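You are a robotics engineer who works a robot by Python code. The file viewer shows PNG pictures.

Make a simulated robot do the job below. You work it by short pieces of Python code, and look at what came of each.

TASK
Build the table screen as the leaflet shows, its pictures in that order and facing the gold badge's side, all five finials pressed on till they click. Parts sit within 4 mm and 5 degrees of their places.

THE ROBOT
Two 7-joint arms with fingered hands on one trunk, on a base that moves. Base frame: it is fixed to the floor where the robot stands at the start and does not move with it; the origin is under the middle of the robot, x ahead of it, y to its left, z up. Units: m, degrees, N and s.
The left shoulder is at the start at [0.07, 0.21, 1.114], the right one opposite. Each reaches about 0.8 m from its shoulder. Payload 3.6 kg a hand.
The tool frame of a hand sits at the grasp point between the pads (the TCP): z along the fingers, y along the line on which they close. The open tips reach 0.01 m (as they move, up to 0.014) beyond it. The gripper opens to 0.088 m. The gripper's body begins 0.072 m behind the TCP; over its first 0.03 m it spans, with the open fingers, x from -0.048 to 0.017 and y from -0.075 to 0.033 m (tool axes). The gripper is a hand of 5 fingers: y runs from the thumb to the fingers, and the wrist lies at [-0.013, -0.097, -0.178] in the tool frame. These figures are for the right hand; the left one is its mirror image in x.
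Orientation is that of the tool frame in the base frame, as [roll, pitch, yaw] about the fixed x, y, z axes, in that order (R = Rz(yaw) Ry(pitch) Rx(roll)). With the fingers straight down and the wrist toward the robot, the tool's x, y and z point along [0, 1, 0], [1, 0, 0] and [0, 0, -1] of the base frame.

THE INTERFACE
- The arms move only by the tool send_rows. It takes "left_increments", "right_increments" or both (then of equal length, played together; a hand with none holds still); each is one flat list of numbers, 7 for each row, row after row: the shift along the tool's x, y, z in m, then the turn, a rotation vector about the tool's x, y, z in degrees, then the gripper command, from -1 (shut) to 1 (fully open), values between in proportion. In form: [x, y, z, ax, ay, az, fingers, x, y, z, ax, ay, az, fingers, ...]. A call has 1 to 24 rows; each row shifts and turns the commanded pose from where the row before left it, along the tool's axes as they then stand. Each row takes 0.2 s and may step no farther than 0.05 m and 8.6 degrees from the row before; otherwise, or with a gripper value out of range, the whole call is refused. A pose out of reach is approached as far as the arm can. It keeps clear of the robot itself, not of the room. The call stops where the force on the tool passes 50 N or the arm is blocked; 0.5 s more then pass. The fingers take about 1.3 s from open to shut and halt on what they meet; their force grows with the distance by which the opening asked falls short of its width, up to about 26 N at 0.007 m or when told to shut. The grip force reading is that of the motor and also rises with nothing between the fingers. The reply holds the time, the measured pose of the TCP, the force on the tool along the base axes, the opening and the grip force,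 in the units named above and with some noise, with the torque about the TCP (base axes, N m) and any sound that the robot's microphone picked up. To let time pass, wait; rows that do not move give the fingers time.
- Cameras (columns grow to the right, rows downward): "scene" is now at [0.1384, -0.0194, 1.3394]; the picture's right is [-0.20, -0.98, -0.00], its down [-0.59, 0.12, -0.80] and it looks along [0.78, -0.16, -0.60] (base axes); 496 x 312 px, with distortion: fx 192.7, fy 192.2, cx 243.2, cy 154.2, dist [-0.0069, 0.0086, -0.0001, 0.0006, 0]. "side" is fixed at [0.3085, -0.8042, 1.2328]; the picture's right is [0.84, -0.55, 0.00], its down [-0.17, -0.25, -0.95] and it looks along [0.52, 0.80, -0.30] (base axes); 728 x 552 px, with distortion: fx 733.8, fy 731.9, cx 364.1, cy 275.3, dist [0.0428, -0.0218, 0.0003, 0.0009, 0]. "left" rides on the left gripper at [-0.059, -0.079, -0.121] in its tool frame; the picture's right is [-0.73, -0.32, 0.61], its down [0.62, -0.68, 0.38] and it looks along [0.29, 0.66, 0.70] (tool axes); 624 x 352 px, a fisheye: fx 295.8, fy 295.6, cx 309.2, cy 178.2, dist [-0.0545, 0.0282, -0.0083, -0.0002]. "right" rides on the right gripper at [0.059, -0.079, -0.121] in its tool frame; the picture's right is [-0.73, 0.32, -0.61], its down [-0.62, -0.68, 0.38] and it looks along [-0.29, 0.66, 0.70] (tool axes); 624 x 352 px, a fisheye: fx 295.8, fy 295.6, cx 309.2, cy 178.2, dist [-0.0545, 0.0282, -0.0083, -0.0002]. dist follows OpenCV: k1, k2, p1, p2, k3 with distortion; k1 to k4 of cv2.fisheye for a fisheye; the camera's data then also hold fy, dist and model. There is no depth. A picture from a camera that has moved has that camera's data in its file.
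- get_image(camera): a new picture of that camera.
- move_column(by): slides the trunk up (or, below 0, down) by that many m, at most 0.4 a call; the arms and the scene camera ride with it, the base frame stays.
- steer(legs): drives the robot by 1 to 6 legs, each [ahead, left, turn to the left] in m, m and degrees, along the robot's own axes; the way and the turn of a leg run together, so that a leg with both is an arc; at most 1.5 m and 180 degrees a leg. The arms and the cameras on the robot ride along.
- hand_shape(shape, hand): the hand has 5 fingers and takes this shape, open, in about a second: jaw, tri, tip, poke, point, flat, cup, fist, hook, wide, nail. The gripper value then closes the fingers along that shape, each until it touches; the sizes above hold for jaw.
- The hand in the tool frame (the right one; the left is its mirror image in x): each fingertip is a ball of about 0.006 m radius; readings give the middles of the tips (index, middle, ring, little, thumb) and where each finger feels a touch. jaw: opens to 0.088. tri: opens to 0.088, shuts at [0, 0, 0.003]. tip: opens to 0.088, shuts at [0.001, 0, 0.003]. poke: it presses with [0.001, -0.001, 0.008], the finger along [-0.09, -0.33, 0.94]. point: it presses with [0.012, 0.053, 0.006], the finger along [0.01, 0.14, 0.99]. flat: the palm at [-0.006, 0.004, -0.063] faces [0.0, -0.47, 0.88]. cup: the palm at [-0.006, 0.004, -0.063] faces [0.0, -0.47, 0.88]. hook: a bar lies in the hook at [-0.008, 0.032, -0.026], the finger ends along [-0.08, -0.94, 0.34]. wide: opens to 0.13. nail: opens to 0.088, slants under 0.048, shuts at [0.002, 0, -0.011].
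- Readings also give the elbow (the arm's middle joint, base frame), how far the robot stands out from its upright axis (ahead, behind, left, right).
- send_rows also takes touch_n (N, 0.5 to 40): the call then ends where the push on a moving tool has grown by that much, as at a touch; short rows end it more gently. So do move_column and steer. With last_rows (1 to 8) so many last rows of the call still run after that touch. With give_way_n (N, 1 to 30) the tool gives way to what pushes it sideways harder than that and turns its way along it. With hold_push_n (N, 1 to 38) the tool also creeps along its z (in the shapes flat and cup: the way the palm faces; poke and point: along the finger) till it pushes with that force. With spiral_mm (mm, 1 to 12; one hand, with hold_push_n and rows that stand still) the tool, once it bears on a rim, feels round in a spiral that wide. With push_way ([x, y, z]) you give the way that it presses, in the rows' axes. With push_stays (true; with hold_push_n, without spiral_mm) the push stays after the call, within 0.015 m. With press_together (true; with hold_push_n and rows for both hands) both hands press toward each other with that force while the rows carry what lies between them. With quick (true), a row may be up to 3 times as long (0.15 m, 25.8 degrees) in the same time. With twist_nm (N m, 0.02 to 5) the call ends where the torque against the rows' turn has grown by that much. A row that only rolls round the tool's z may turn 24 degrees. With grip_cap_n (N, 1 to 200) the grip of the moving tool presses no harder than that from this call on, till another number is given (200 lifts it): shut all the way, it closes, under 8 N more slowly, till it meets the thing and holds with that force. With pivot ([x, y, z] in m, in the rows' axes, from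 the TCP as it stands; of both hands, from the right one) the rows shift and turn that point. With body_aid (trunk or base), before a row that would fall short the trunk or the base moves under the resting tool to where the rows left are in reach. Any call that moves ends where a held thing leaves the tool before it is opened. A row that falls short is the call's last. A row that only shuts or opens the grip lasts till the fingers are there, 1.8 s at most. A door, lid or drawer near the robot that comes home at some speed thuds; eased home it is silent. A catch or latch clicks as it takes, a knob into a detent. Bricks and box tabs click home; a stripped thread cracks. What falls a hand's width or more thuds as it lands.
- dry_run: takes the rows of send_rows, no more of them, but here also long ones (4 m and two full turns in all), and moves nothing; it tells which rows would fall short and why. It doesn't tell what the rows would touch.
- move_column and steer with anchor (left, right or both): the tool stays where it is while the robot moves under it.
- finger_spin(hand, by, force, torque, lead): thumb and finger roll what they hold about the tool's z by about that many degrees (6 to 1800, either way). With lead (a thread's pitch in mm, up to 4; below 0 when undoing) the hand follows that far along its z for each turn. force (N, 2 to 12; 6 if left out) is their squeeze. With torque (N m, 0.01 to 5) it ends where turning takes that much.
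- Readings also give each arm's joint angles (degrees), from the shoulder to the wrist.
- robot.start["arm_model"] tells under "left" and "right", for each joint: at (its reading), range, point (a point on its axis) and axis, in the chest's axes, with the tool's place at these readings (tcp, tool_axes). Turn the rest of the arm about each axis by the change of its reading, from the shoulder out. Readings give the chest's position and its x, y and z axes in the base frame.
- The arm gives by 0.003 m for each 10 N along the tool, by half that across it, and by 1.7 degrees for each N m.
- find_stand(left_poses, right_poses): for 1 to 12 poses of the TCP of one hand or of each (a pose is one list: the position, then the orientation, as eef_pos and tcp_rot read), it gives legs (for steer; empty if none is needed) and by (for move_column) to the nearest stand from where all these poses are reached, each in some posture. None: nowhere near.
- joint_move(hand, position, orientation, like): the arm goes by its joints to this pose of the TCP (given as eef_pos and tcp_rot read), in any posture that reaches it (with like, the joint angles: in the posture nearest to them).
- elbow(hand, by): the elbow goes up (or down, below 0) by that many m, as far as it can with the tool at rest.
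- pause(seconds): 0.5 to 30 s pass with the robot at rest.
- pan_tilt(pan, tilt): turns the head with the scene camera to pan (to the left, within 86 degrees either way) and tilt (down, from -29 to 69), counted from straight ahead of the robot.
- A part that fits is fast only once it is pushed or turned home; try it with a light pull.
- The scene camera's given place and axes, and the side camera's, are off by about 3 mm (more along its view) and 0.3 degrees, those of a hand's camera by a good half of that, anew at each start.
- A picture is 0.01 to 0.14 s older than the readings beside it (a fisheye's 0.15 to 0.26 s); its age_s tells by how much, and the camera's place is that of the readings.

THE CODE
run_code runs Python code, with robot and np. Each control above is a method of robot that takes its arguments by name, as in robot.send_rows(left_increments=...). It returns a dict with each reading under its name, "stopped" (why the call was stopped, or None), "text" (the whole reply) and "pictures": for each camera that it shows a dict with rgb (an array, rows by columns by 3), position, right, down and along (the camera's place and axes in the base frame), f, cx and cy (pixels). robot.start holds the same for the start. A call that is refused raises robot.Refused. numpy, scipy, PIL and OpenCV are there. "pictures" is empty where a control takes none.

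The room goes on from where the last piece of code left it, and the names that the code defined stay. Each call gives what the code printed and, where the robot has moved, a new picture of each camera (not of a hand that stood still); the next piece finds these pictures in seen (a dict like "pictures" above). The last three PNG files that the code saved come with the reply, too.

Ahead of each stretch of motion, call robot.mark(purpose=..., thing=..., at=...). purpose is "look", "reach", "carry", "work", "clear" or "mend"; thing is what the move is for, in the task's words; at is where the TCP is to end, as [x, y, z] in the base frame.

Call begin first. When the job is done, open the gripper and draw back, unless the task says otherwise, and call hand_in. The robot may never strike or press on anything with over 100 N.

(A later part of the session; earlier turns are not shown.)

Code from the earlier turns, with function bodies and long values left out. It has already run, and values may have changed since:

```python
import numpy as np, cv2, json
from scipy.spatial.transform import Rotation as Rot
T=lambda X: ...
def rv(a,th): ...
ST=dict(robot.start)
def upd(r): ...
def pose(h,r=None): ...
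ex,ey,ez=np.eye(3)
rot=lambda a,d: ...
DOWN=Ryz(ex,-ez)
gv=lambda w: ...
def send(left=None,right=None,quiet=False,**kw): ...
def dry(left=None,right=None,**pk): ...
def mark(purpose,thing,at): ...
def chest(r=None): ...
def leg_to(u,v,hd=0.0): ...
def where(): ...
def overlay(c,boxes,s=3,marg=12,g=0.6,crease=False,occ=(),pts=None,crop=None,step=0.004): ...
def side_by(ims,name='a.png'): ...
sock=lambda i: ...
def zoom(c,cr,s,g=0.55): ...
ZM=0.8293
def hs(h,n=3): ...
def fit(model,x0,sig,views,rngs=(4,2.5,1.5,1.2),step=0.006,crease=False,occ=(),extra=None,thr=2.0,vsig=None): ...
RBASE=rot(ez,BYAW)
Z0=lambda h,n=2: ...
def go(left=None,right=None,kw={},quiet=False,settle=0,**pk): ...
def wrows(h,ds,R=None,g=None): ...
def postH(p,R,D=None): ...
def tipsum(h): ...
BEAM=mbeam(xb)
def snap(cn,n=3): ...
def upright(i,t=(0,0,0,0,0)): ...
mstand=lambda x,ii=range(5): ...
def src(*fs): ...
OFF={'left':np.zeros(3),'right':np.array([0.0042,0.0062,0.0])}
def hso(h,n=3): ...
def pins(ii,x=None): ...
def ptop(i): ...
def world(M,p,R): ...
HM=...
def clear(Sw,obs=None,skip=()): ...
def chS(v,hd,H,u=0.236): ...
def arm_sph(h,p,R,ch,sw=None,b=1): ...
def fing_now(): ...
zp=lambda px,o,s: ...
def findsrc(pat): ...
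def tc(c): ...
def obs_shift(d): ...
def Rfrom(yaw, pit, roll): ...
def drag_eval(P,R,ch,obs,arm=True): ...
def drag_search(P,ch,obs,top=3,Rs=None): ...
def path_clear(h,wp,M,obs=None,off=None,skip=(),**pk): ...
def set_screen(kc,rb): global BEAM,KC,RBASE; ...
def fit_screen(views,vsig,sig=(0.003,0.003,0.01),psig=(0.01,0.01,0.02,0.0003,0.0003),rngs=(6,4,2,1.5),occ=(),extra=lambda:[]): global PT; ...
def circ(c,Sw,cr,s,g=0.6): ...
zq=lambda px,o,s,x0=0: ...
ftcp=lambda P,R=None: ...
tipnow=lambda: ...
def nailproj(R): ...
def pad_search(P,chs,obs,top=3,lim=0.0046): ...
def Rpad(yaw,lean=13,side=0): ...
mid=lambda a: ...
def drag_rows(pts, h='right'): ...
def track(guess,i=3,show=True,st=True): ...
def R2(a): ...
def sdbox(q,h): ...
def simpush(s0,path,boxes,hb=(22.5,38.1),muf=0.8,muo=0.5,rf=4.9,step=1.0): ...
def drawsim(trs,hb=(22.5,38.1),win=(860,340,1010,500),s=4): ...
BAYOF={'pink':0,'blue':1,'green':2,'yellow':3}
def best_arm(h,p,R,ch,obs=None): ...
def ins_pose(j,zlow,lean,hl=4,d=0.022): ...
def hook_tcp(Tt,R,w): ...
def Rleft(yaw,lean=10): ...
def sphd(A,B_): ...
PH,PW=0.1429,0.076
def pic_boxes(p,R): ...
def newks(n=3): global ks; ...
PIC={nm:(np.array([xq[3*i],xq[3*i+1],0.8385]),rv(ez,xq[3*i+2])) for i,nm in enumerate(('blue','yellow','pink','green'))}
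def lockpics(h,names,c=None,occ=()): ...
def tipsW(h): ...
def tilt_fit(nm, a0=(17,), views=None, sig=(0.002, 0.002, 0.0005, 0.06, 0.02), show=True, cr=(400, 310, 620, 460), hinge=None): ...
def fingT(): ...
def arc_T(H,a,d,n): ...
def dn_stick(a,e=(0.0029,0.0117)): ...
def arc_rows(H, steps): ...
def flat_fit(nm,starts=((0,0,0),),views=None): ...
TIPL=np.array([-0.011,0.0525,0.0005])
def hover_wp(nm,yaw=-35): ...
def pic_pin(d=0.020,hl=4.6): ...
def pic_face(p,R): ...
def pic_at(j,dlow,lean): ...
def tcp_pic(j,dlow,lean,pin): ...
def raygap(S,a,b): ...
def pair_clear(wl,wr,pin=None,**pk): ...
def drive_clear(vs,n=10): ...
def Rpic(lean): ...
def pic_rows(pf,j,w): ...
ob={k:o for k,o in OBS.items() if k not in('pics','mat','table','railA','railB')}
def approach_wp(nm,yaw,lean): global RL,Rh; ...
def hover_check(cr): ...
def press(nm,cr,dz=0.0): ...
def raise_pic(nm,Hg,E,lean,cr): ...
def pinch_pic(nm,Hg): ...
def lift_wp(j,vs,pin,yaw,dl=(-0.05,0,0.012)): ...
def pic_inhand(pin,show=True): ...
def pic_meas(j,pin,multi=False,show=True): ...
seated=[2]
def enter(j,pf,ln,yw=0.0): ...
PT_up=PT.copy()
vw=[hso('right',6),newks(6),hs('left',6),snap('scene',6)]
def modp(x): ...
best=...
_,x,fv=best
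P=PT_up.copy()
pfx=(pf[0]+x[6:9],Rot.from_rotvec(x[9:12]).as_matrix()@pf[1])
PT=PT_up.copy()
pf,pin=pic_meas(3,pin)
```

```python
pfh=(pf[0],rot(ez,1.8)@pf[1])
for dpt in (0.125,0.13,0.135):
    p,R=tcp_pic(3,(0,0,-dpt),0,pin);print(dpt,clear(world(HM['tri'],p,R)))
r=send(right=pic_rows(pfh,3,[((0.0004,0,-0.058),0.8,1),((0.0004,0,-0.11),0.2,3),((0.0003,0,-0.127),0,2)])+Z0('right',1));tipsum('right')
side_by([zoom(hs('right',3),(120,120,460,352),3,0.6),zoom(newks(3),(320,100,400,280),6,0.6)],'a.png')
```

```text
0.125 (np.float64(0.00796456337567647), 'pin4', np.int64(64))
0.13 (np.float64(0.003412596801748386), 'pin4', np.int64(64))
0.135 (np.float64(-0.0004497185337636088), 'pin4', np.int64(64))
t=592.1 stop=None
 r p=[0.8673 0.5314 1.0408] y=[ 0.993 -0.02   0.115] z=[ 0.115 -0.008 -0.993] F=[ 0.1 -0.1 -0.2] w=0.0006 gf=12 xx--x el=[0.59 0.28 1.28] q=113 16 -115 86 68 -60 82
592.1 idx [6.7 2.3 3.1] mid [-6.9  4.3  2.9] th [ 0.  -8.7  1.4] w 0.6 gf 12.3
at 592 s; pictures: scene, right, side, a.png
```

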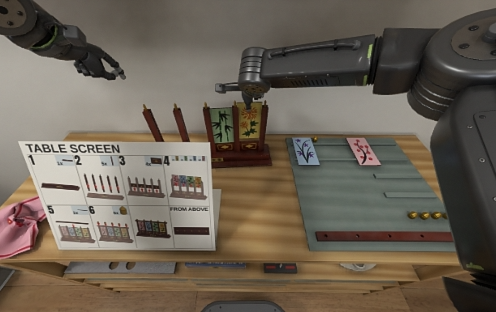

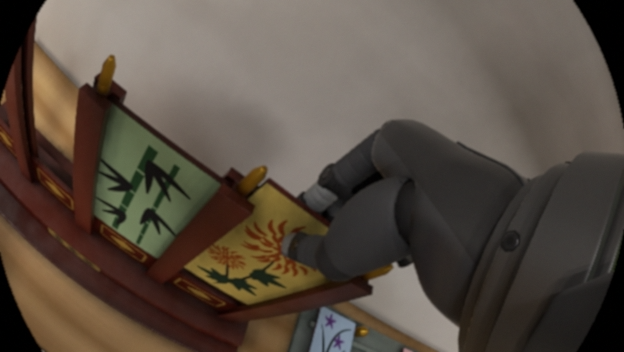

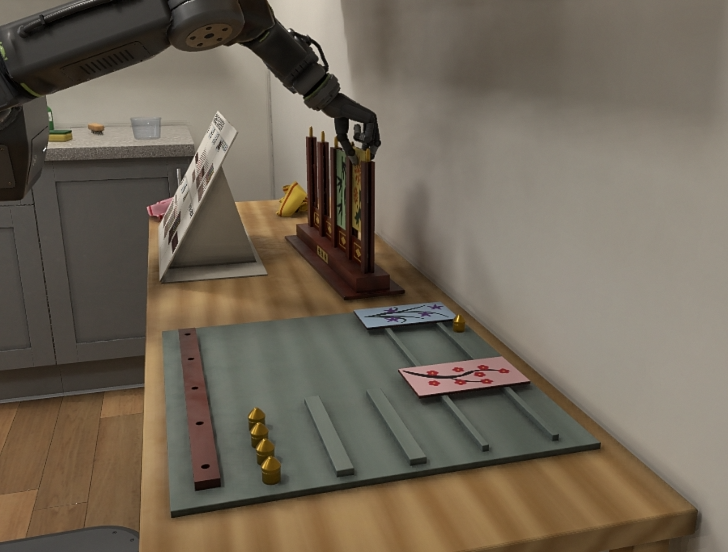

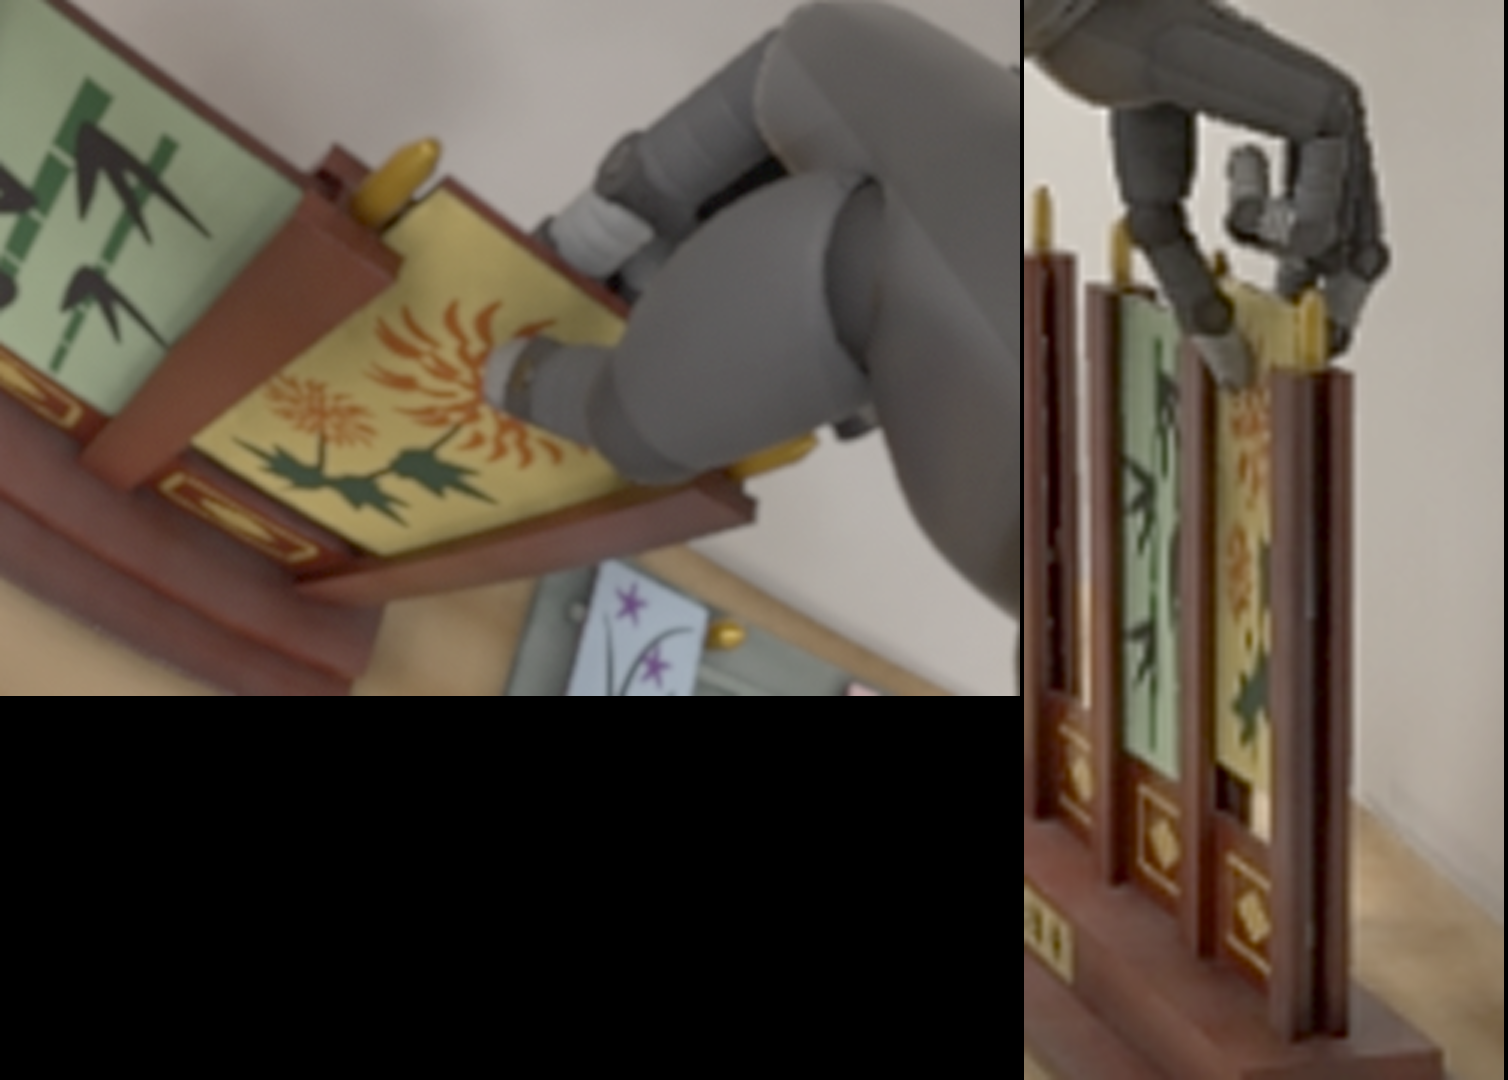

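```python
def release(nm,vrel):
    r=send(right=wrows('right',[[0,0,-0.005]]),quiet=True)
    p0,R0=pose('right');pe=np.array([0.85,chest()[0][1]+vrel,1.122]);mark('clear',nm+' picture',pe)
    r=send(right=[[0,0,0,0,0,0,gv(0.014)]],quiet=True)
    up=[(p0+[0,0,0.02],R0,gv(0.02),0.5),(p0+[-0.002,0,0.065],R0,gv(0.03),0.7),(pe,rot(ey,1)@DOWN,gv(0.05))]
    r=go(right=up,settle=1);seated.append(BAYOF[nm])
    side_by([zoom(newks(),(290,110,400,310),5,0.7),zoom(hs('right'),(0,0,400,352),2.5,0.6)],'a.png')
release('yellow',-0.03)
pc_=PIC['blue'][0];H=np.array([pc_[0]-PH/2+0.002,pc_[1],ZM]);E=H+rv(ey,-np.radians(18.8))@[PH,0,0]
for vs in (0.31,0.33,0.35,0.37,0.39):
    ch=chS(vs,0,1.176,0.238);o=[best_arm('right',hook_tcp(E+[0.013,0,0.004],rot(ey,l)@DOWN,0.05),rot(ey,l)@DOWN,ch,ob) for l in (6,9)]
    for yw in (-5,-12,-20):
        R=Rleft(yw,5);pl=H+[-0.0075,0.004,0.0057]-R@TIPL
        o.append('yw%d '%yw+' '.join('%d:%.0f(m%.0f)'%(sw,clear(arm_sph('left',pl,R,ch,sw)[0],ob)[0]*1000,arm_sph('left',pl,R,ch,sw)[1]) for sw in (95,110,125)))
    print(vs,o)
R=Rleft(-18,5);pl=np.array([0.7551,0.2314,0.8295]);ch=chS(0.322,0,1.174,0.24)
for sw in (95,105,115,125):a=arm_sph('left',pl,R,ch,sw);print(sw,a[3].round(),a[1])
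```

```text
t=596.2 stop=None
 r p=[0.8502 0.5209 1.1198] y=[ 1.     0.007 -0.01 ] z=[-0.01  -0.002 -1.   ] F=[-0.1 -1.  -0.3] w=0.0490 gf=0  el=[0.58 0.27 1.31] q=119 18 -110 82 86 -67 66
0.31 ['L0.59 m22 sw85 116wall', 'L0.59 m18 sw85 105wall', 'yw-5 95:19(m11) 110:36(m17) 125:77(m14)', 'yw-12 95:25(m17) 110:37(m23) 125:73(m13)', 'yw-20 95:30(m25) 110:42(m26) 125:70(m13)']
0.33 ['L0.58 m26 sw100 116wall', 'L0.59 m23 sw95 105wall', 'yw-5 95:14(m10) 110:33(m16) 125:75(m14)', 'yw-12 95:19(m16) 110:33(m22) 125:70(m14)', 'yw-20 95:24(m24) 110:37(m26) 125:67(m13)']
0.35 ['L0.57 m29 sw105 116wall', 'L0.58 m26 sw105 105wall', 'yw-5 95:10(m9) 110:30(m16) 125:72(m15)', 'yw-12 95:14(m16) 110:29(m22) 125:67(m15)', 'yw-20 95:18(m23) 110:32(m27) 125:64(m14)']
0.37 ['L0.57 m31 sw110 116wall', 'L0.58 m29 sw110 105wall', 'yw-5 95:7(m9) 110:27(m15) 125:69(m16)', 'yw-12 95:10(m15) 110:26(m21) 125:64(m15)', 'yw-20 95:13(m22) 110:28(m27) 125:61(m15)']
0.39 ['L0.56 m32 sw110 116wall', 'L0.57 m30 sw115 105wall', 'yw-5 95:5(m9) 110:26(m15) 125:67(m16)', 'yw-12 95:7(m14) 110:24(m21) 125:62(m16)', 'yw-20 95:9(m22) 110:26(m27) 125:59(m15)']
95 [  77.    8. -107.   91.   32.  -62.   87.] 18.83703191792577
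105 [  84.    6. -115.   91.   35.  -58.   94.] 22.845472175899474
115 [  90.    2. -123.   91.   38.  -54.  101.] 24.000485144819862
125 [  96.   -2. -130.   91.   41.  -49.  108.] 16.803244075316314
at 596 s; pictures: scene, right, side, a.png
```

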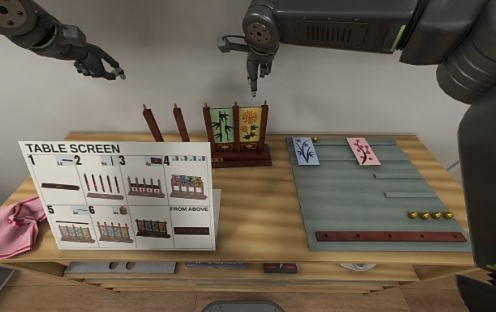

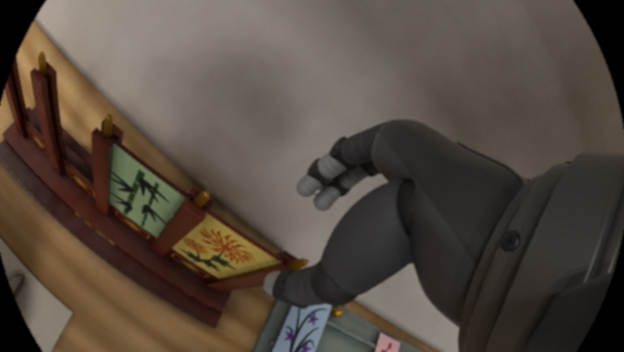

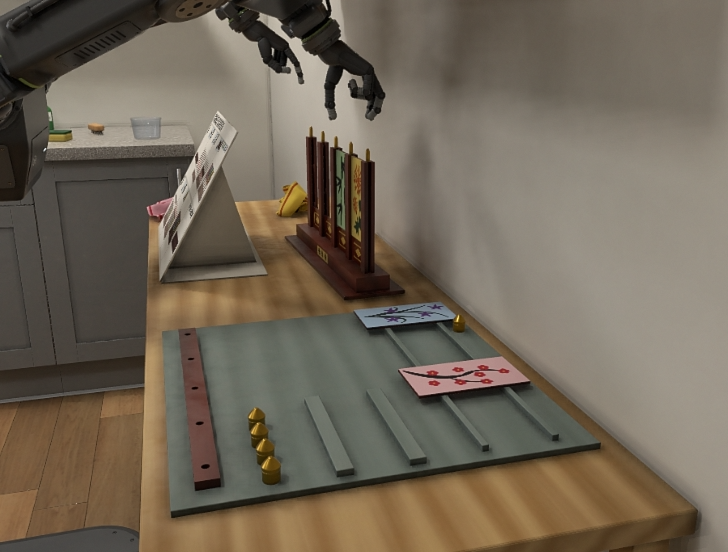

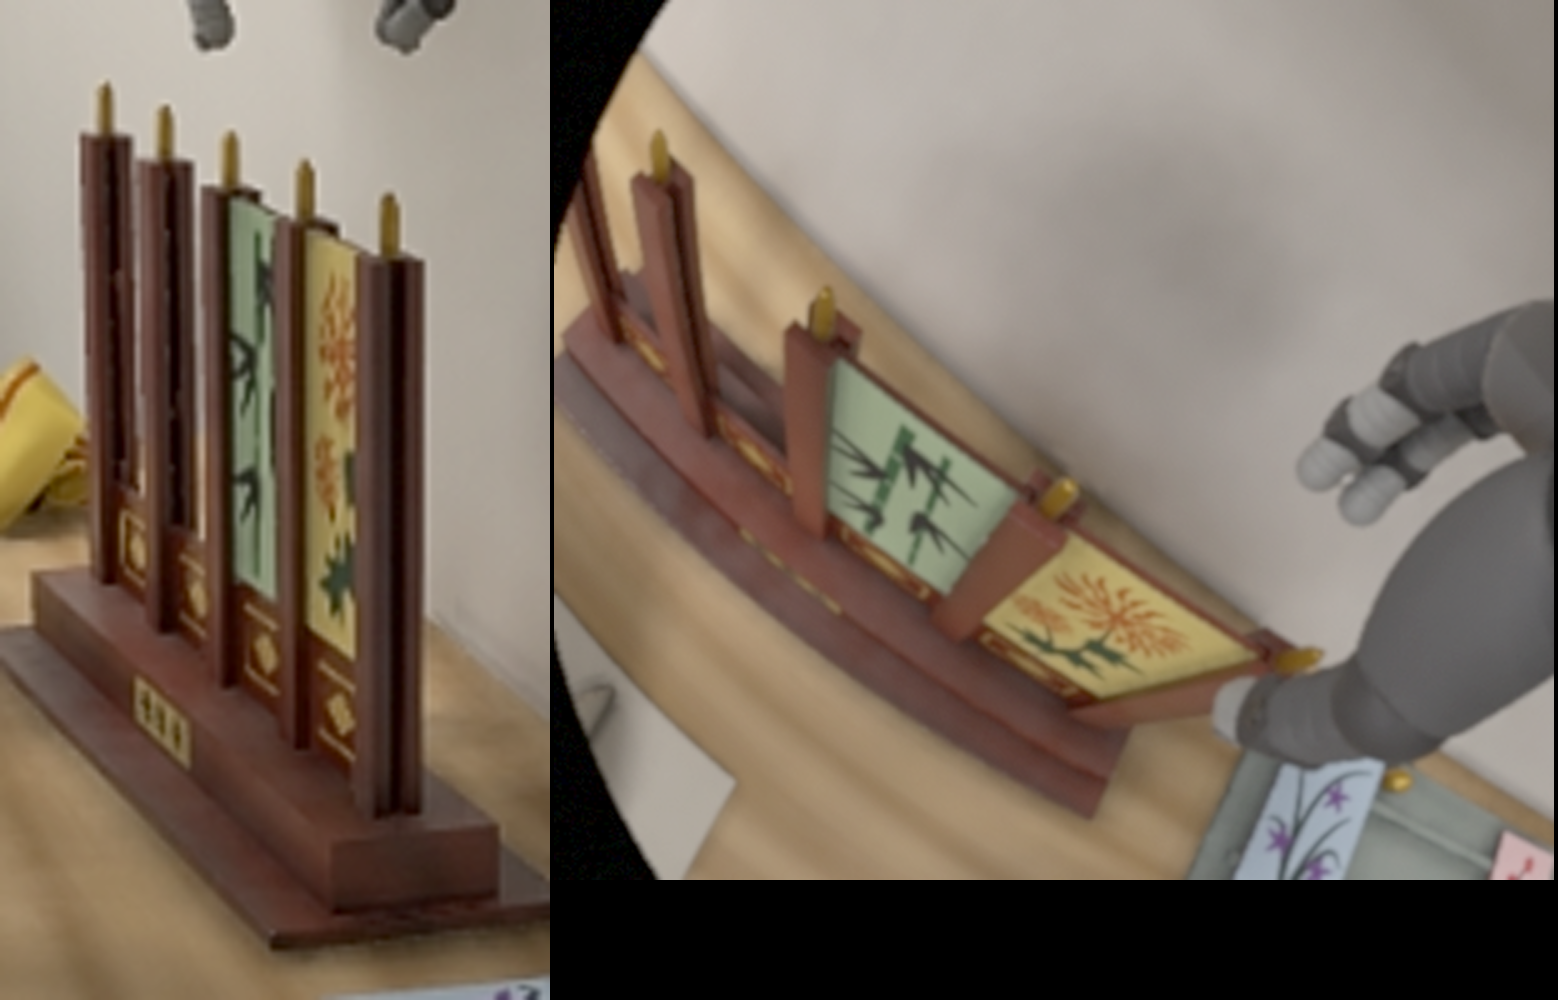

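```python
drive_clear(0.34,20)
nm='blue';mark('reach','blue picture',(0.93,PIC[nm][0][1],0.87))
r=upd(robot.steer(legs=[leg_to(0.239,0.338,0)]));where()
wl,wr=approach_wp(nm,-18,7)
wl[0]=(np.array([0.725,0.435,1.13]),wl[0][1]);wl.insert(1,(np.array([0.735,0.385,1.04]),Rleft(-14,4)));wl[2]=(wl[2][0]+[0,-0.01,0],wl[2][1])
wr[0]=(wr[0][0]+[0,0,-0.01],*wr[0][1:])
pair_clear(wl,wr);path_clear('right',wr,HM['tri'],off=np.zeros(3),skip=('pics',));dry(left=wl,right=wr)
```

```text
drive (np.float64(0.04344301776797456), 'shelf')
robot [0.2388 0.3398] hd 0.2 chest [0.2408 0.3389 1.1732] [0.67, 0.267, 0.543, 0.351]
15 198/62shelf 190/66shelf 166/78shelf 148/91shelf 104/103shelf 64/116shelf 40/129shelf 41/120pin4 52/111post4 63/103post4 68/104post4 76/84leaflet 82/61leaflet 89/51leaflet 99/42mat 100/36mat
8 rows 44shelf/m24 52shelf/m23 87shelf/m23 77wall/m25 57wall/m26 37wall/m27 30wall/m27 28wall/m26 28wall/m26
15 rows: every row is in reach
left fingertips at the last pose, as now bent (base frame): [[0.872, 0.057, 0.859], [0.832, 0.109, 0.901], [0.837, 0.121, 0.905], [0.843, 0.129, 0.909], [0.846, 0.07, 0.879]]
right fingertips at the last pose, as now bent (base frame): [[1.01, 0.018, 0.897], [1.006, 0.004, 0.897], [0.973, 0.0, 0.952], [0.969, -0.009, 0.957], [0.948, 0.029, 0.907]]
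at 598 s; pictures: scene, right, left, side
```

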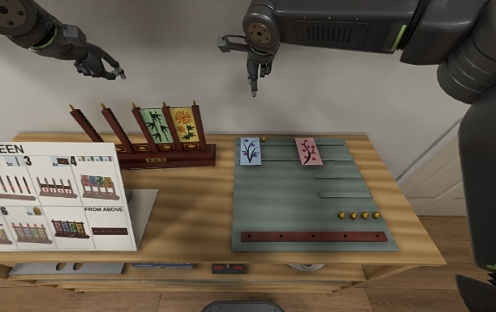

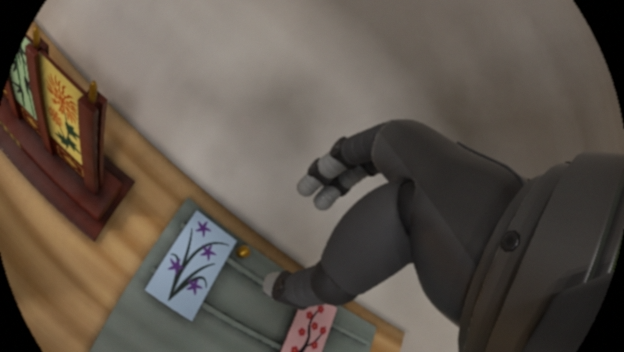

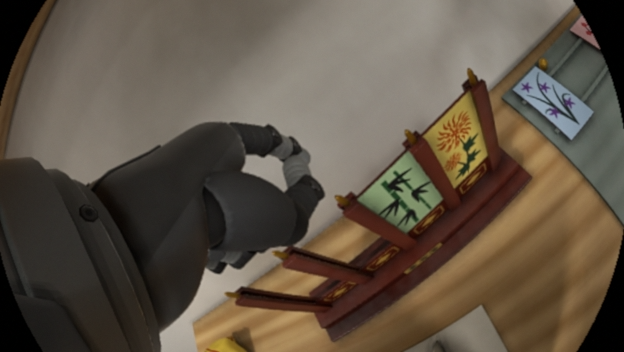

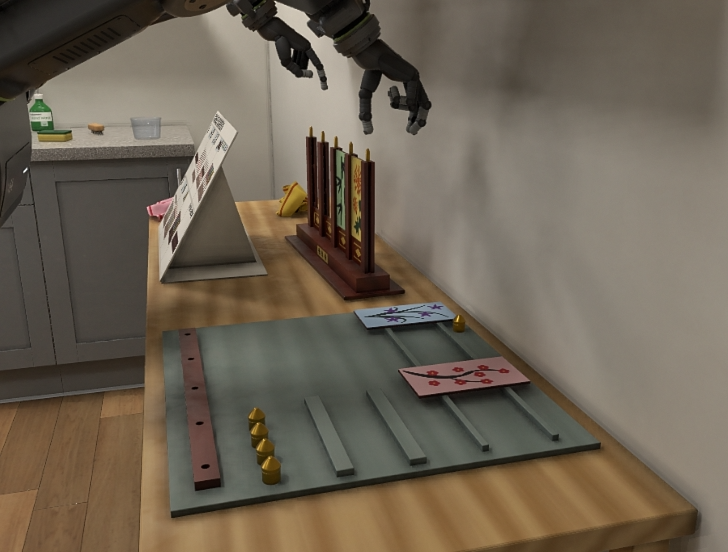

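```python
wl[0]=(np.array([0.73,0.465,1.12]),wl[0][1]);wl[1]=(np.array([0.738,0.405,1.03]),wl[1][1]);pair_clear(wl,wr)
r=go(left=wl,right=wr,settle=2)
OFF['right']=np.zeros(3);OFF['left']=np.array([-0.003,0,0])
hover_check((320,250,490,360));drive_clear(chest()[0][1],1)
El=T(ST['left_elbow']);print(El,clear(np.array([[*(El-[0,0,0.025]),0.062]]),ob))
```

```text
14 198/62shelf 190/66shelf 166/81shelf 145/96shelf 104/104pin4 68/109pin4 54/107pin4 54/99pin4 62/93post4 70/97post4 77/85leaflet 82/62leaflet 89/52leaflet 99/42mat 100/36mat
t=602.2 stop=None
 l p=[0.7684 0.3415 0.8536] y=[ 0.947 -0.308  0.087] z=[ 0.082 -0.029 -0.996] F=[-0.4 -0.   0. ] w=0.0806 gf=0  el=[0.6  0.64 1.15] q=88 23 -116 103 34 -55 90
 r p=[0.9285 0.3128 0.9036] y=[ 0.992 -0.002 -0.124] z=[-0.124 -0.003 -0.992] F=[-0.2 -0.4 -0.6] w=0.0495 gf=0  el=[0.62 0.14 1.17] q=90 3 -113 46 83 -53 51
 {'left_mean force': [0.08, -0.24, -0.13], 'right_mean force': [0.06, 0.09, 0.19]}
right [(179, 0.04)] OFF [-0.   0.4  1.7] rot [-0.   -0.07  0.09]
left [(132, 0.05)] OFF [-5.2 -0.6  2.4] rot [ 0.1  -0.06  0.05]
[0.8126 0.3147 0.8613] [0.9586 0.3129 0.8976]
drive (np.float64(0.0260703817199422), 'pics')
[0.5995 0.6421 1.1525] (np.float64(0.024926627335343732), 'leaflet', np.int64(0))
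at 602 s; pictures: scene, right, left, side, b.png, a.png
```

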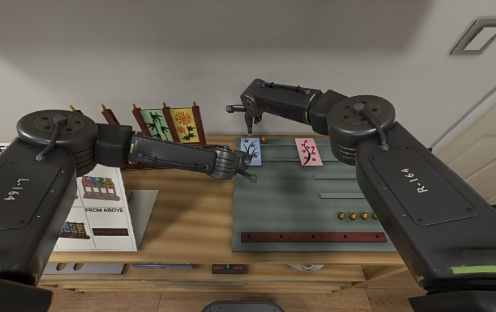

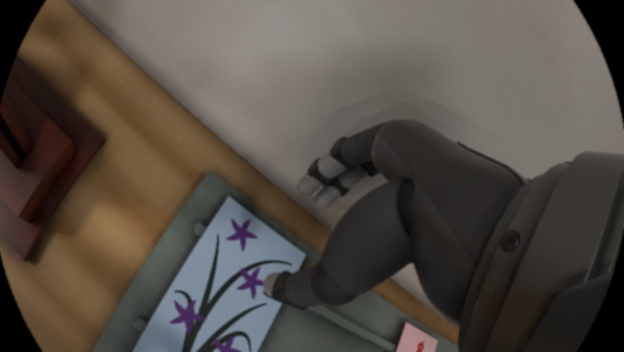

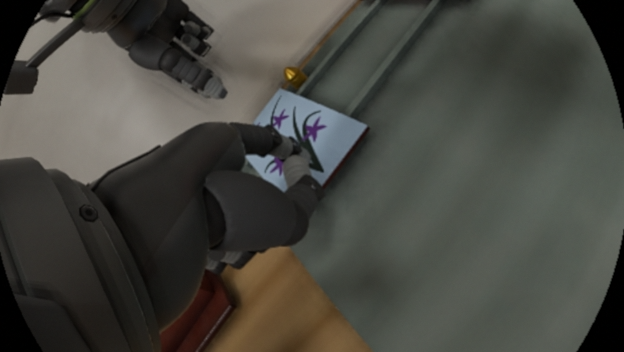

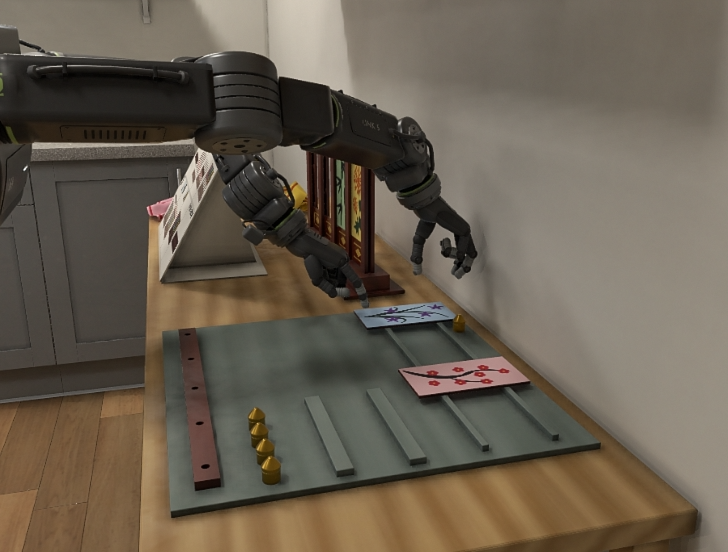

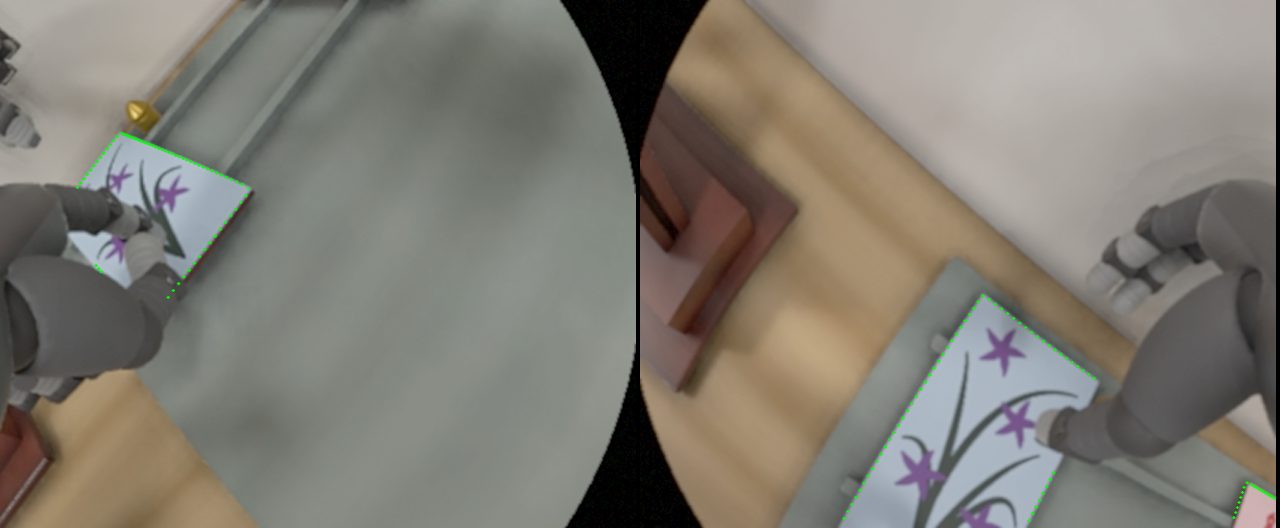

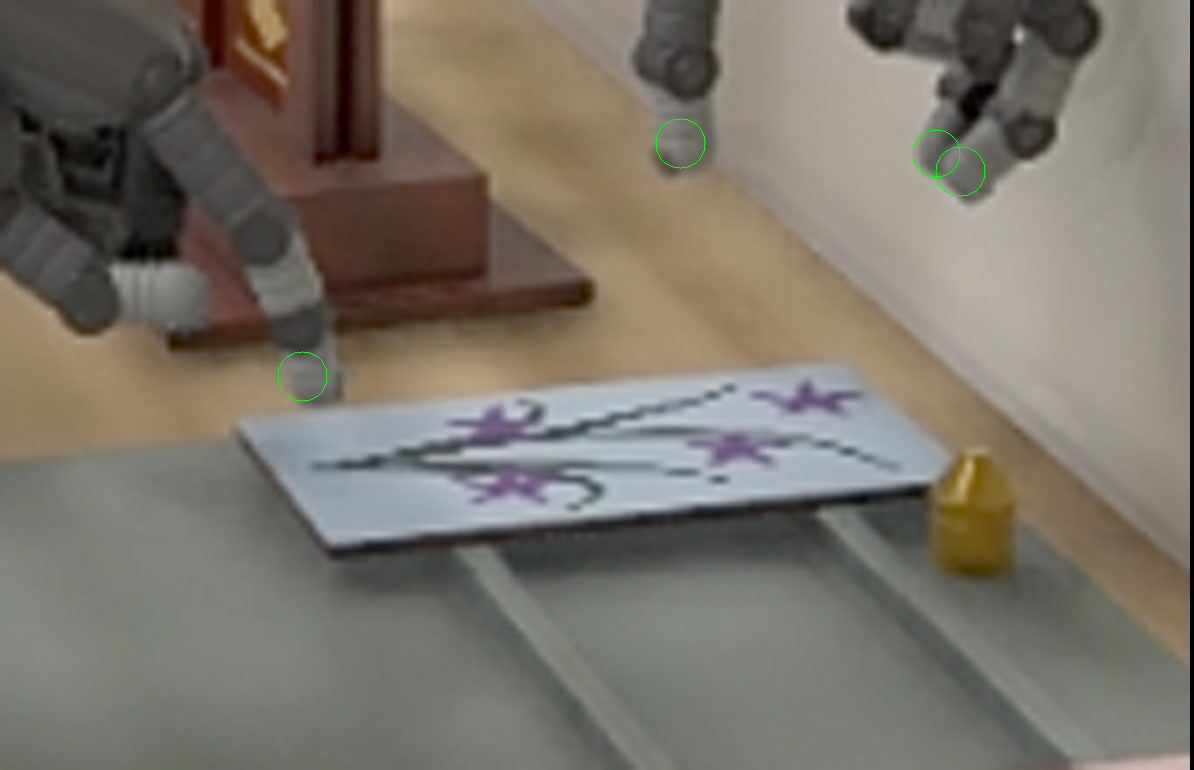

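```python
OFF['left']=OFF['left']+[0.0007,0,-0.0011];OFF['right']=OFF['right']+[0,0,-0.001]
Hg,al,pp,Rp,E=press('blue',(320,250,490,360));print(T(ST['left_elbow']))
```

```text
t=603.8 stop=None
 l p=[0.7659 0.3418 0.8337] y=[ 0.946 -0.309  0.094] z=[ 0.088 -0.034 -0.996] F=[-1.4  0.9  3.5] w=0.0001 gf=0 x---- el=[0.6  0.64 1.14] q=86 22 -117 102 30 -54 92
 r p=[0.926  0.3102 0.8877] y=[ 0.992 -0.002 -0.124] z=[-0.124 -0.002 -0.992] F=[-0.7  0.8 -0.3] w=0.0495 gf=0  el=[0.62 0.14 1.16] q=89 4 -114 46 82 -52 52
 {'left_mean force': [-1.17, 0.97, 4.27], 'right_mean force': [-0.61, -0.29, 0.21]}
[0.8107 0.3149 0.8408] [0.9562 0.3104 0.8807]
score 183 [(146, 0.14), (76, 0.04)] hinge [0.8086 0.31   0.829 ] alpha 18.5 yaw -0.2 edge [0.9442 0.3095 0.8743] OFF [-0.5  1.   1.4]
  tips in picture frame from top edge [[13.2, 8.2, 3.1], [13.2, -5.1, 3.1], [-43.0, 0.4, 32.3]]
[0.5975 0.6403 1.1389]
at 604 s; pictures: scene, right, left, side, a.png
```

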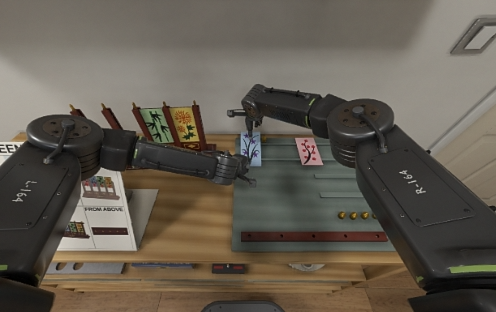

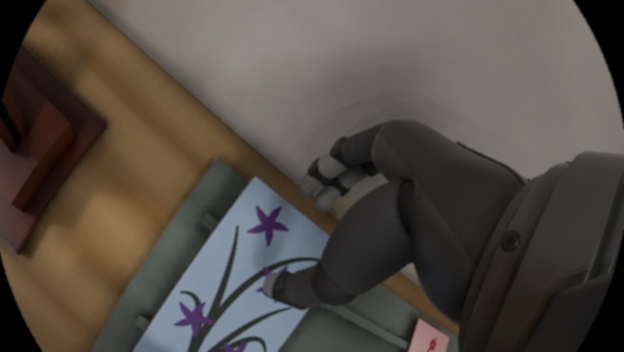

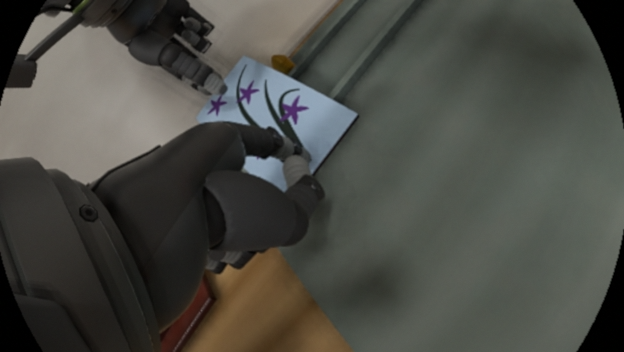

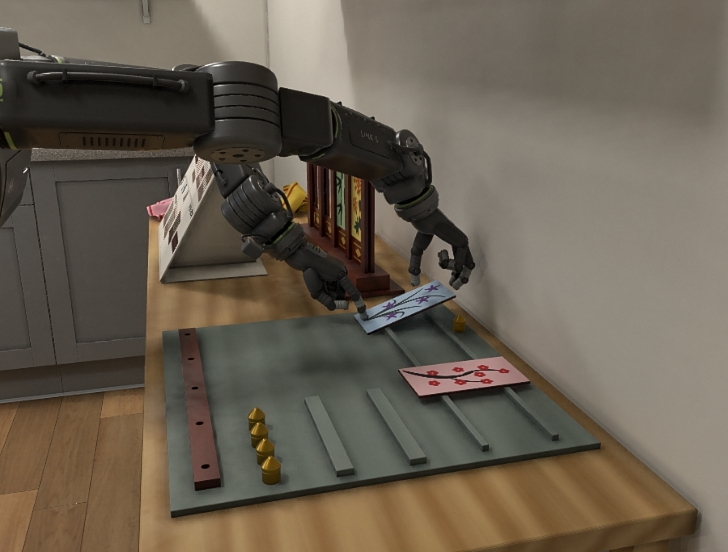

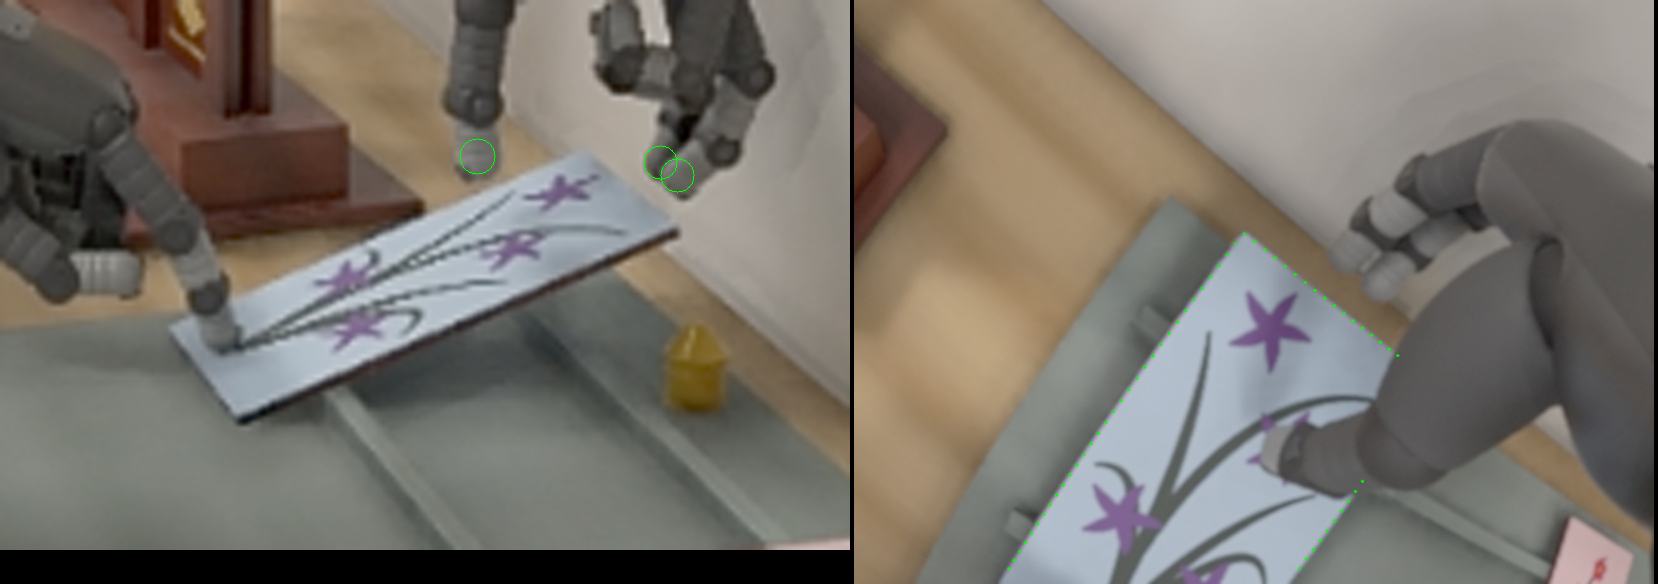

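```python
def raise_pic(nm,Hg,E,lean,cr,ease=0.0):
    Hh=np.array([Hg[0],Hg[1],ZM]);T0=fingT();print(T0-E);zz=0.0118+(10-lean)*0.0002
    pts=[E+[0.009,0,-0.0065],E+[0.002,0,-zz+0.0013],E+[-0.0045,0,-zz]]
    mark('work',nm+' picture',arc_T(Hh,60,0.016,0.006))
    r=send(right=wrows('right',np.diff([T0]+pts,axis=0)),left=wrows('left',[[0,0,ease/3]]*3) if ease else None,quiet=not ease);print(fingT()-E)
    LP=np.array([(1.2,9.1),(0,8.7),(-1.7,8.2),(-3.5,7.5),(-5,6.7),(-6.2,6.1),(-7,5.9),(-7.4,5.9),(-7.5,5.9)])/1000
    st_=[(a,*dn_stick(a,(0.0045,zz)),lean,0.05) for a in (20,22,25,29,34,40)]+[(46,0.013,0.0056,lean-1,0.05),(53,0.015,0.0056,lean-2,0.046),(60,0.0165,0.0056,min(lean-2,6.5),0.042)]
    rr=arc_rows(Hh,st_);ll=wrows('left',np.diff([[0.0022,0,0.0094]]+[[a,0,b] for a,b in LP],axis=0))
    r=send(left=ll+Z0('left',2),right=rr+[[0,0,0,0,0,0,rr[-1][6]]]*2);print(tipsW('left')[0],fingT())
    return tilt_fit(nm,(60,62,58),sig=(0.004,0.001,0.0002,0.06,0.02),hinge=Hh+[0.002,0,0],cr=cr)
OFF['right']=np.array([0,0.0007,0.0003])
Hg,al,pp,Rp,E=raise_pic('blue',Hg,np.array([0.9442,0.3095,0.8746]),7,(310,200,490,360),ease=0.0012)
```

```text
[0.012  0.0012 0.0057]
t=604.9 stop=None
 l p=[0.7646 0.3407 0.8351] y=[ 0.947 -0.308  0.092] z=[ 0.087 -0.03  -0.996] F=[-0.7 -0.   2.2] w=0.0001 gf=0 x---- el=[0.6  0.64 1.14] q=86 22 -117 102 31 -54 92
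 r p=[0.9087 0.3097 0.8693] y=[ 0.992 -0.004 -0.124] z=[-0.124 -0.001 -0.992] F=[1.3 0.2 0.6] w=0.0501 gf=0 x---- el=[0.62 0.13 1.16] q=90 6 -118 54 80 -49 60
[-0.0044  0.0013 -0.0121]
t=608.3 stop=None
 l p=[0.7551 0.343  0.8301] y=[ 0.947 -0.308  0.087] z=[ 0.082 -0.029 -0.996] F=[ 0.2  0.6 -0.5] w=0.0807 gf=0  el=[0.6  0.64 1.13] q=85 22 -117 104 29 -56 93
 r p=[0.847  0.3065 0.9408] y=[ 0.996  0.003 -0.085] z=[-0.085 -0.    -0.996] F=[ 0.2 -0.   0.7] w=0.0401 gf=0  el=[0.61 0.07 1.23] q=104 16 -119 83 73 -55 77
 {'left_mean force': [-0.13, -0.09, 0.11], 'right_mean force': [-0.2, 0.11, -0.09]}
[0.799  0.3161 0.8355] [0.8737 0.3076 0.9356]
score 177 [(143, 0.18), (92, 0.05)] hinge [0.811  0.3085 0.8291] alpha 62.3 yaw -1.3 edge [0.8775 0.3069 0.9556] OFF [-0.2 -0.3  1.8]
  tips in picture frame from top edge [[-19.0, 6.6, -5.1], [-17.5, -7.5, -5.0], [-38.7, -1.5, 45.7]]
at 608 s; pictures: scene, right, left, side, a.png
```

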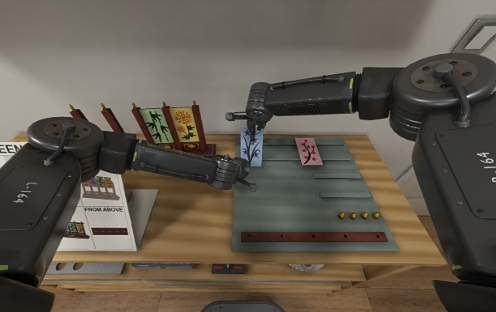

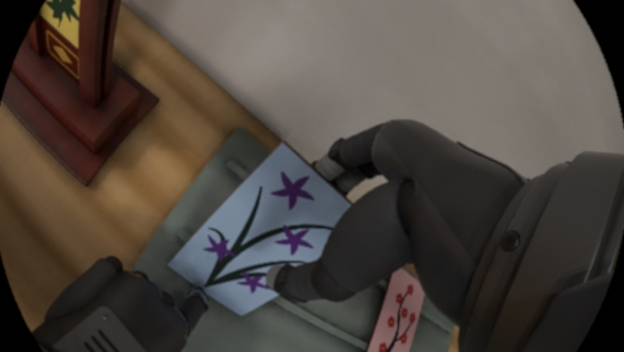

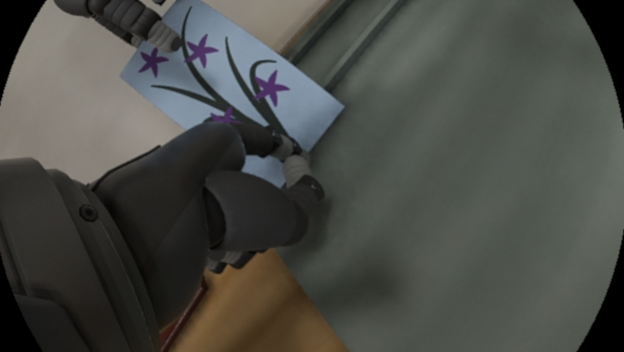

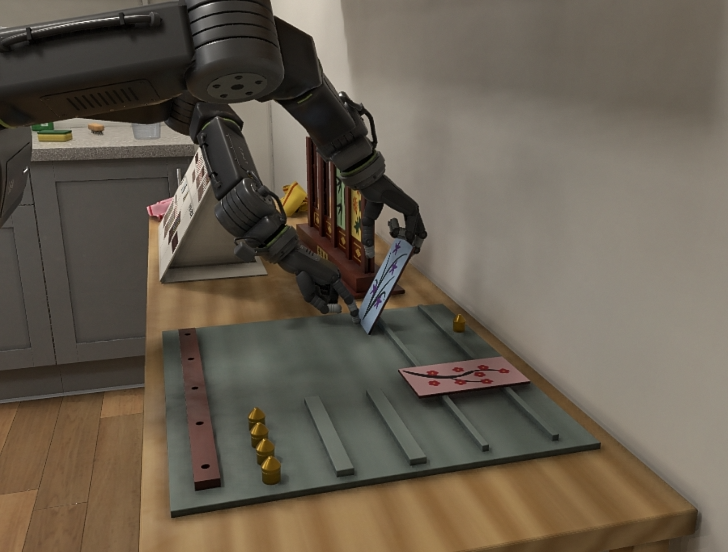

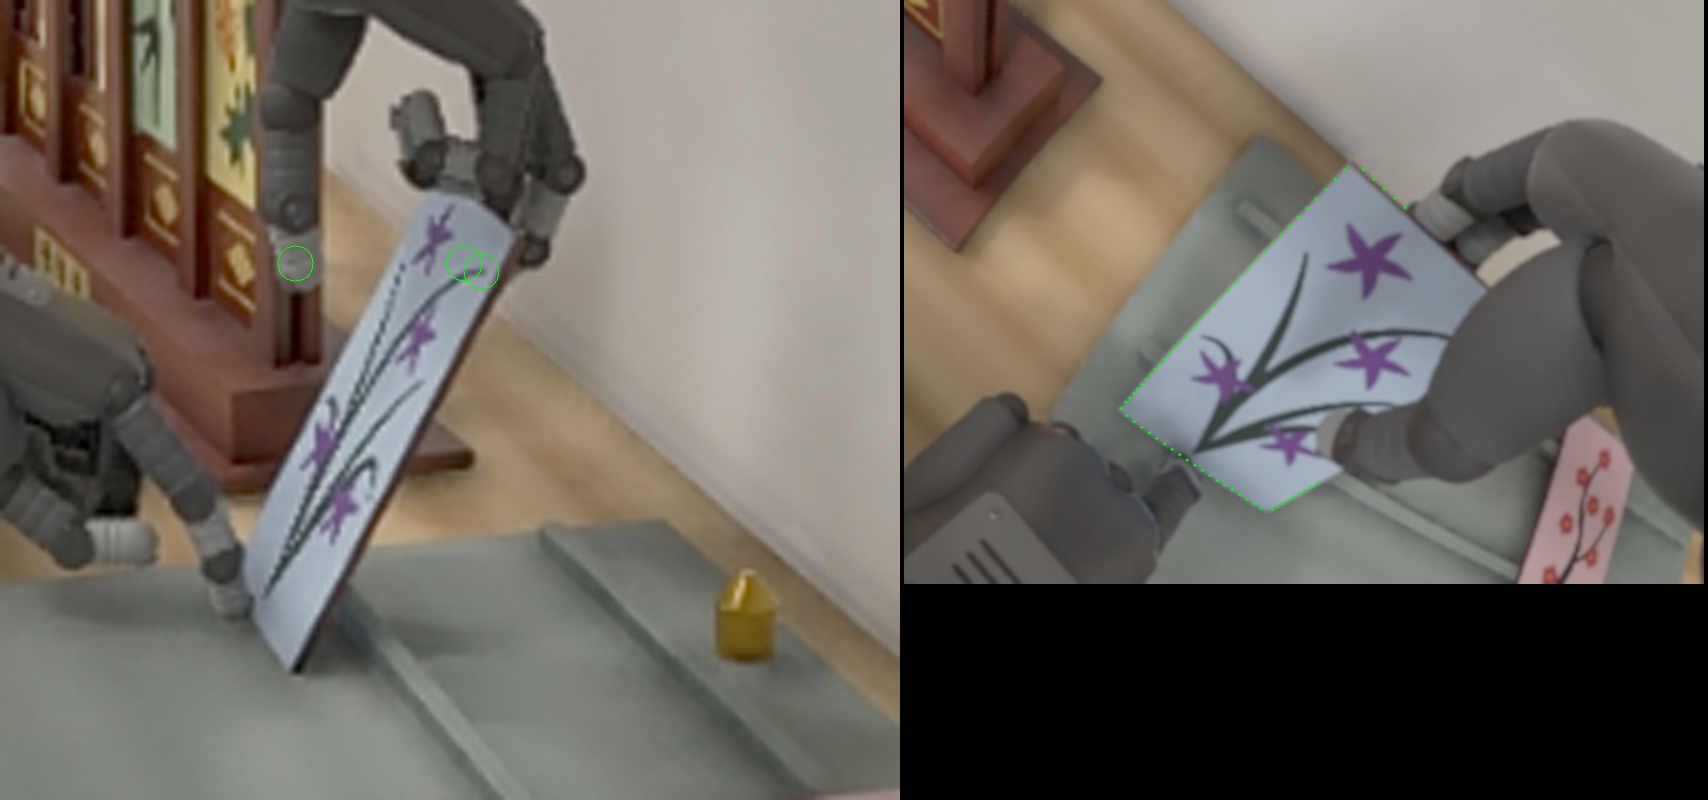

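```python
pin=pinch_pic(nm,Hg-[0,0.001,0]);pf,pin=pic_inhand(pin)
def lift_wp(j,vs,pin,yaw,dl=(-0.05,0,0.012),vmid=None):
    vb=chest()[0][1]-0.001;p0,R0=pose('right');pl,Rl=pose('left');p1,R1=tcp_pic(j,dl,6,pin);p1=p1-[0,vs-vb,0]
    wr=[(p0+[0,0,0.004],R0,None,0.3),(p0+[0,0,0.05],R0,None,0.7),(np.array([p1[0]+0.005,0.7*p0[1]+0.3*p1[1],1.12]),rot(ey,-5)@DOWN),(p1,R1,None,0.6)]
    wl=[(pl+[-0.006,0.003,0.012],Rl,None,0.6),(pl+[-0.025,0.035,0.085],Rl),(np.array([0.73,vmid or vb+0.12,1.10]),Rleft(yaw/2,2)),(np.array([0.775,vb+0.31,1.155]),DOWN)]
    return wl,wr
for vs in (0.66,0.70):
    ch=chS(vs,0,1.176,0.236);o=[]
    for dl,ln in (((-0.05,0,0.012),6.5),((0,0,0.008),6),((0,0,-0.04),2),((0,0,-0.125),0)):
        p,R=tcp_pic(1,dl,ln,pin);c_=clear(world(HM['tri'],p,R));o.append(best_arm('right',p,R,ch)+' h%.0f%s'%(c_[0]*1000,c_[1]))
    print(vs,o)
wl,wr=lift_wp(1,0.70,pin,-18,vmid=0.47);pair_clear(wl,wr,pin);dry(left=wl,right=wr)
```

```text
t=611.2 stop=None
 r p=[0.8205 0.3081 0.9516] y=[ 1.     0.003 -0.003] z=[-0.003  0.002 -1.   ] F=[-0.   0.4  0. ] w=0.0030 gf=12 xx--x el=[0.6  0.06 1.25] q=107 18 -121 95 64 -57 90
611.2 idx [6.  2.9 3.5] mid [-8.   5.4  1.8] th [-0.2 -7.5  1.9] w 3.0 gf 12.1
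score 203 [(110, 0.08), (143, 0.15)] in hand moved [-0.1 -0.1 -0.8] [ 0.3  0.  -3.2] sd [0.4 1.2 0.4] [0.2 0.1 0.1]
[0.8161 0.3087 0.9012] (array([-0.0001, -0.0031,  0.0521]), array([[ 0.0035,  0.9985, -0.0554],
       [ 0.0654, -0.0555, -0.9963],
       [-0.9979, -0.0002, -0.0655]]))
score 204 [(109, 0.08), (144, 0.14)] in hand moved [ 0.  -0.  -0.1] [-0.  0. -0.] sd [0.5 1.4 0.6] [0.2 0.1 0.1]
[0.8162 0.3093 0.901 ] [-0.0001 -0.0032  0.052 ]
0.66 ['L0.46 m23 sw140 82shelf h74shelf', 'L0.50 m23 sw140 39shelf h31shelf', 'L0.51 m24 sw135 59shelf h51shelf', 'L0.50 m24 sw130 111leaflet h8pin2']
0.7 ['L0.44 m22 sw140 82shelf h74shelf', 'L0.48 m24 sw135 39shelf h31shelf', 'L0.49 m24 sw130 59shelf h51shelf', 'L0.49 m25 sw125 110leaflet h8pin2']
13 57/13mat/p11 54/19mat/p14 51/50leaflet/p25 60/76leaflet/p36 63/95leaflet/p43 60/96post4/p52 61/96post4/p65 59/98post4/p80 56/98pin4/p100 67/95pin4/p134 88/95pin3/p166 116/86shelf/p201 147/70shelf/p221 156/66shelf/p228
13 rows: every row is in reach
left fingertips at the last pose, as now bent (base frame): [[0.979, 0.36, 1.155], [0.929, 0.395, 1.203], [0.931, 0.408, 1.207], [0.934, 0.418, 1.211], [0.953, 0.364, 1.178]]
right fingertips at the last pose, as now bent (base frame): [[0.865, 0.093, 1.178], [0.861, 0.079, 1.179], [0.838, 0.072, 1.23], [0.833, 0.064, 1.234], [0.852, 0.09, 1.178]]
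at 611 s; pictures: scene, right, side, a.png, b.png
```

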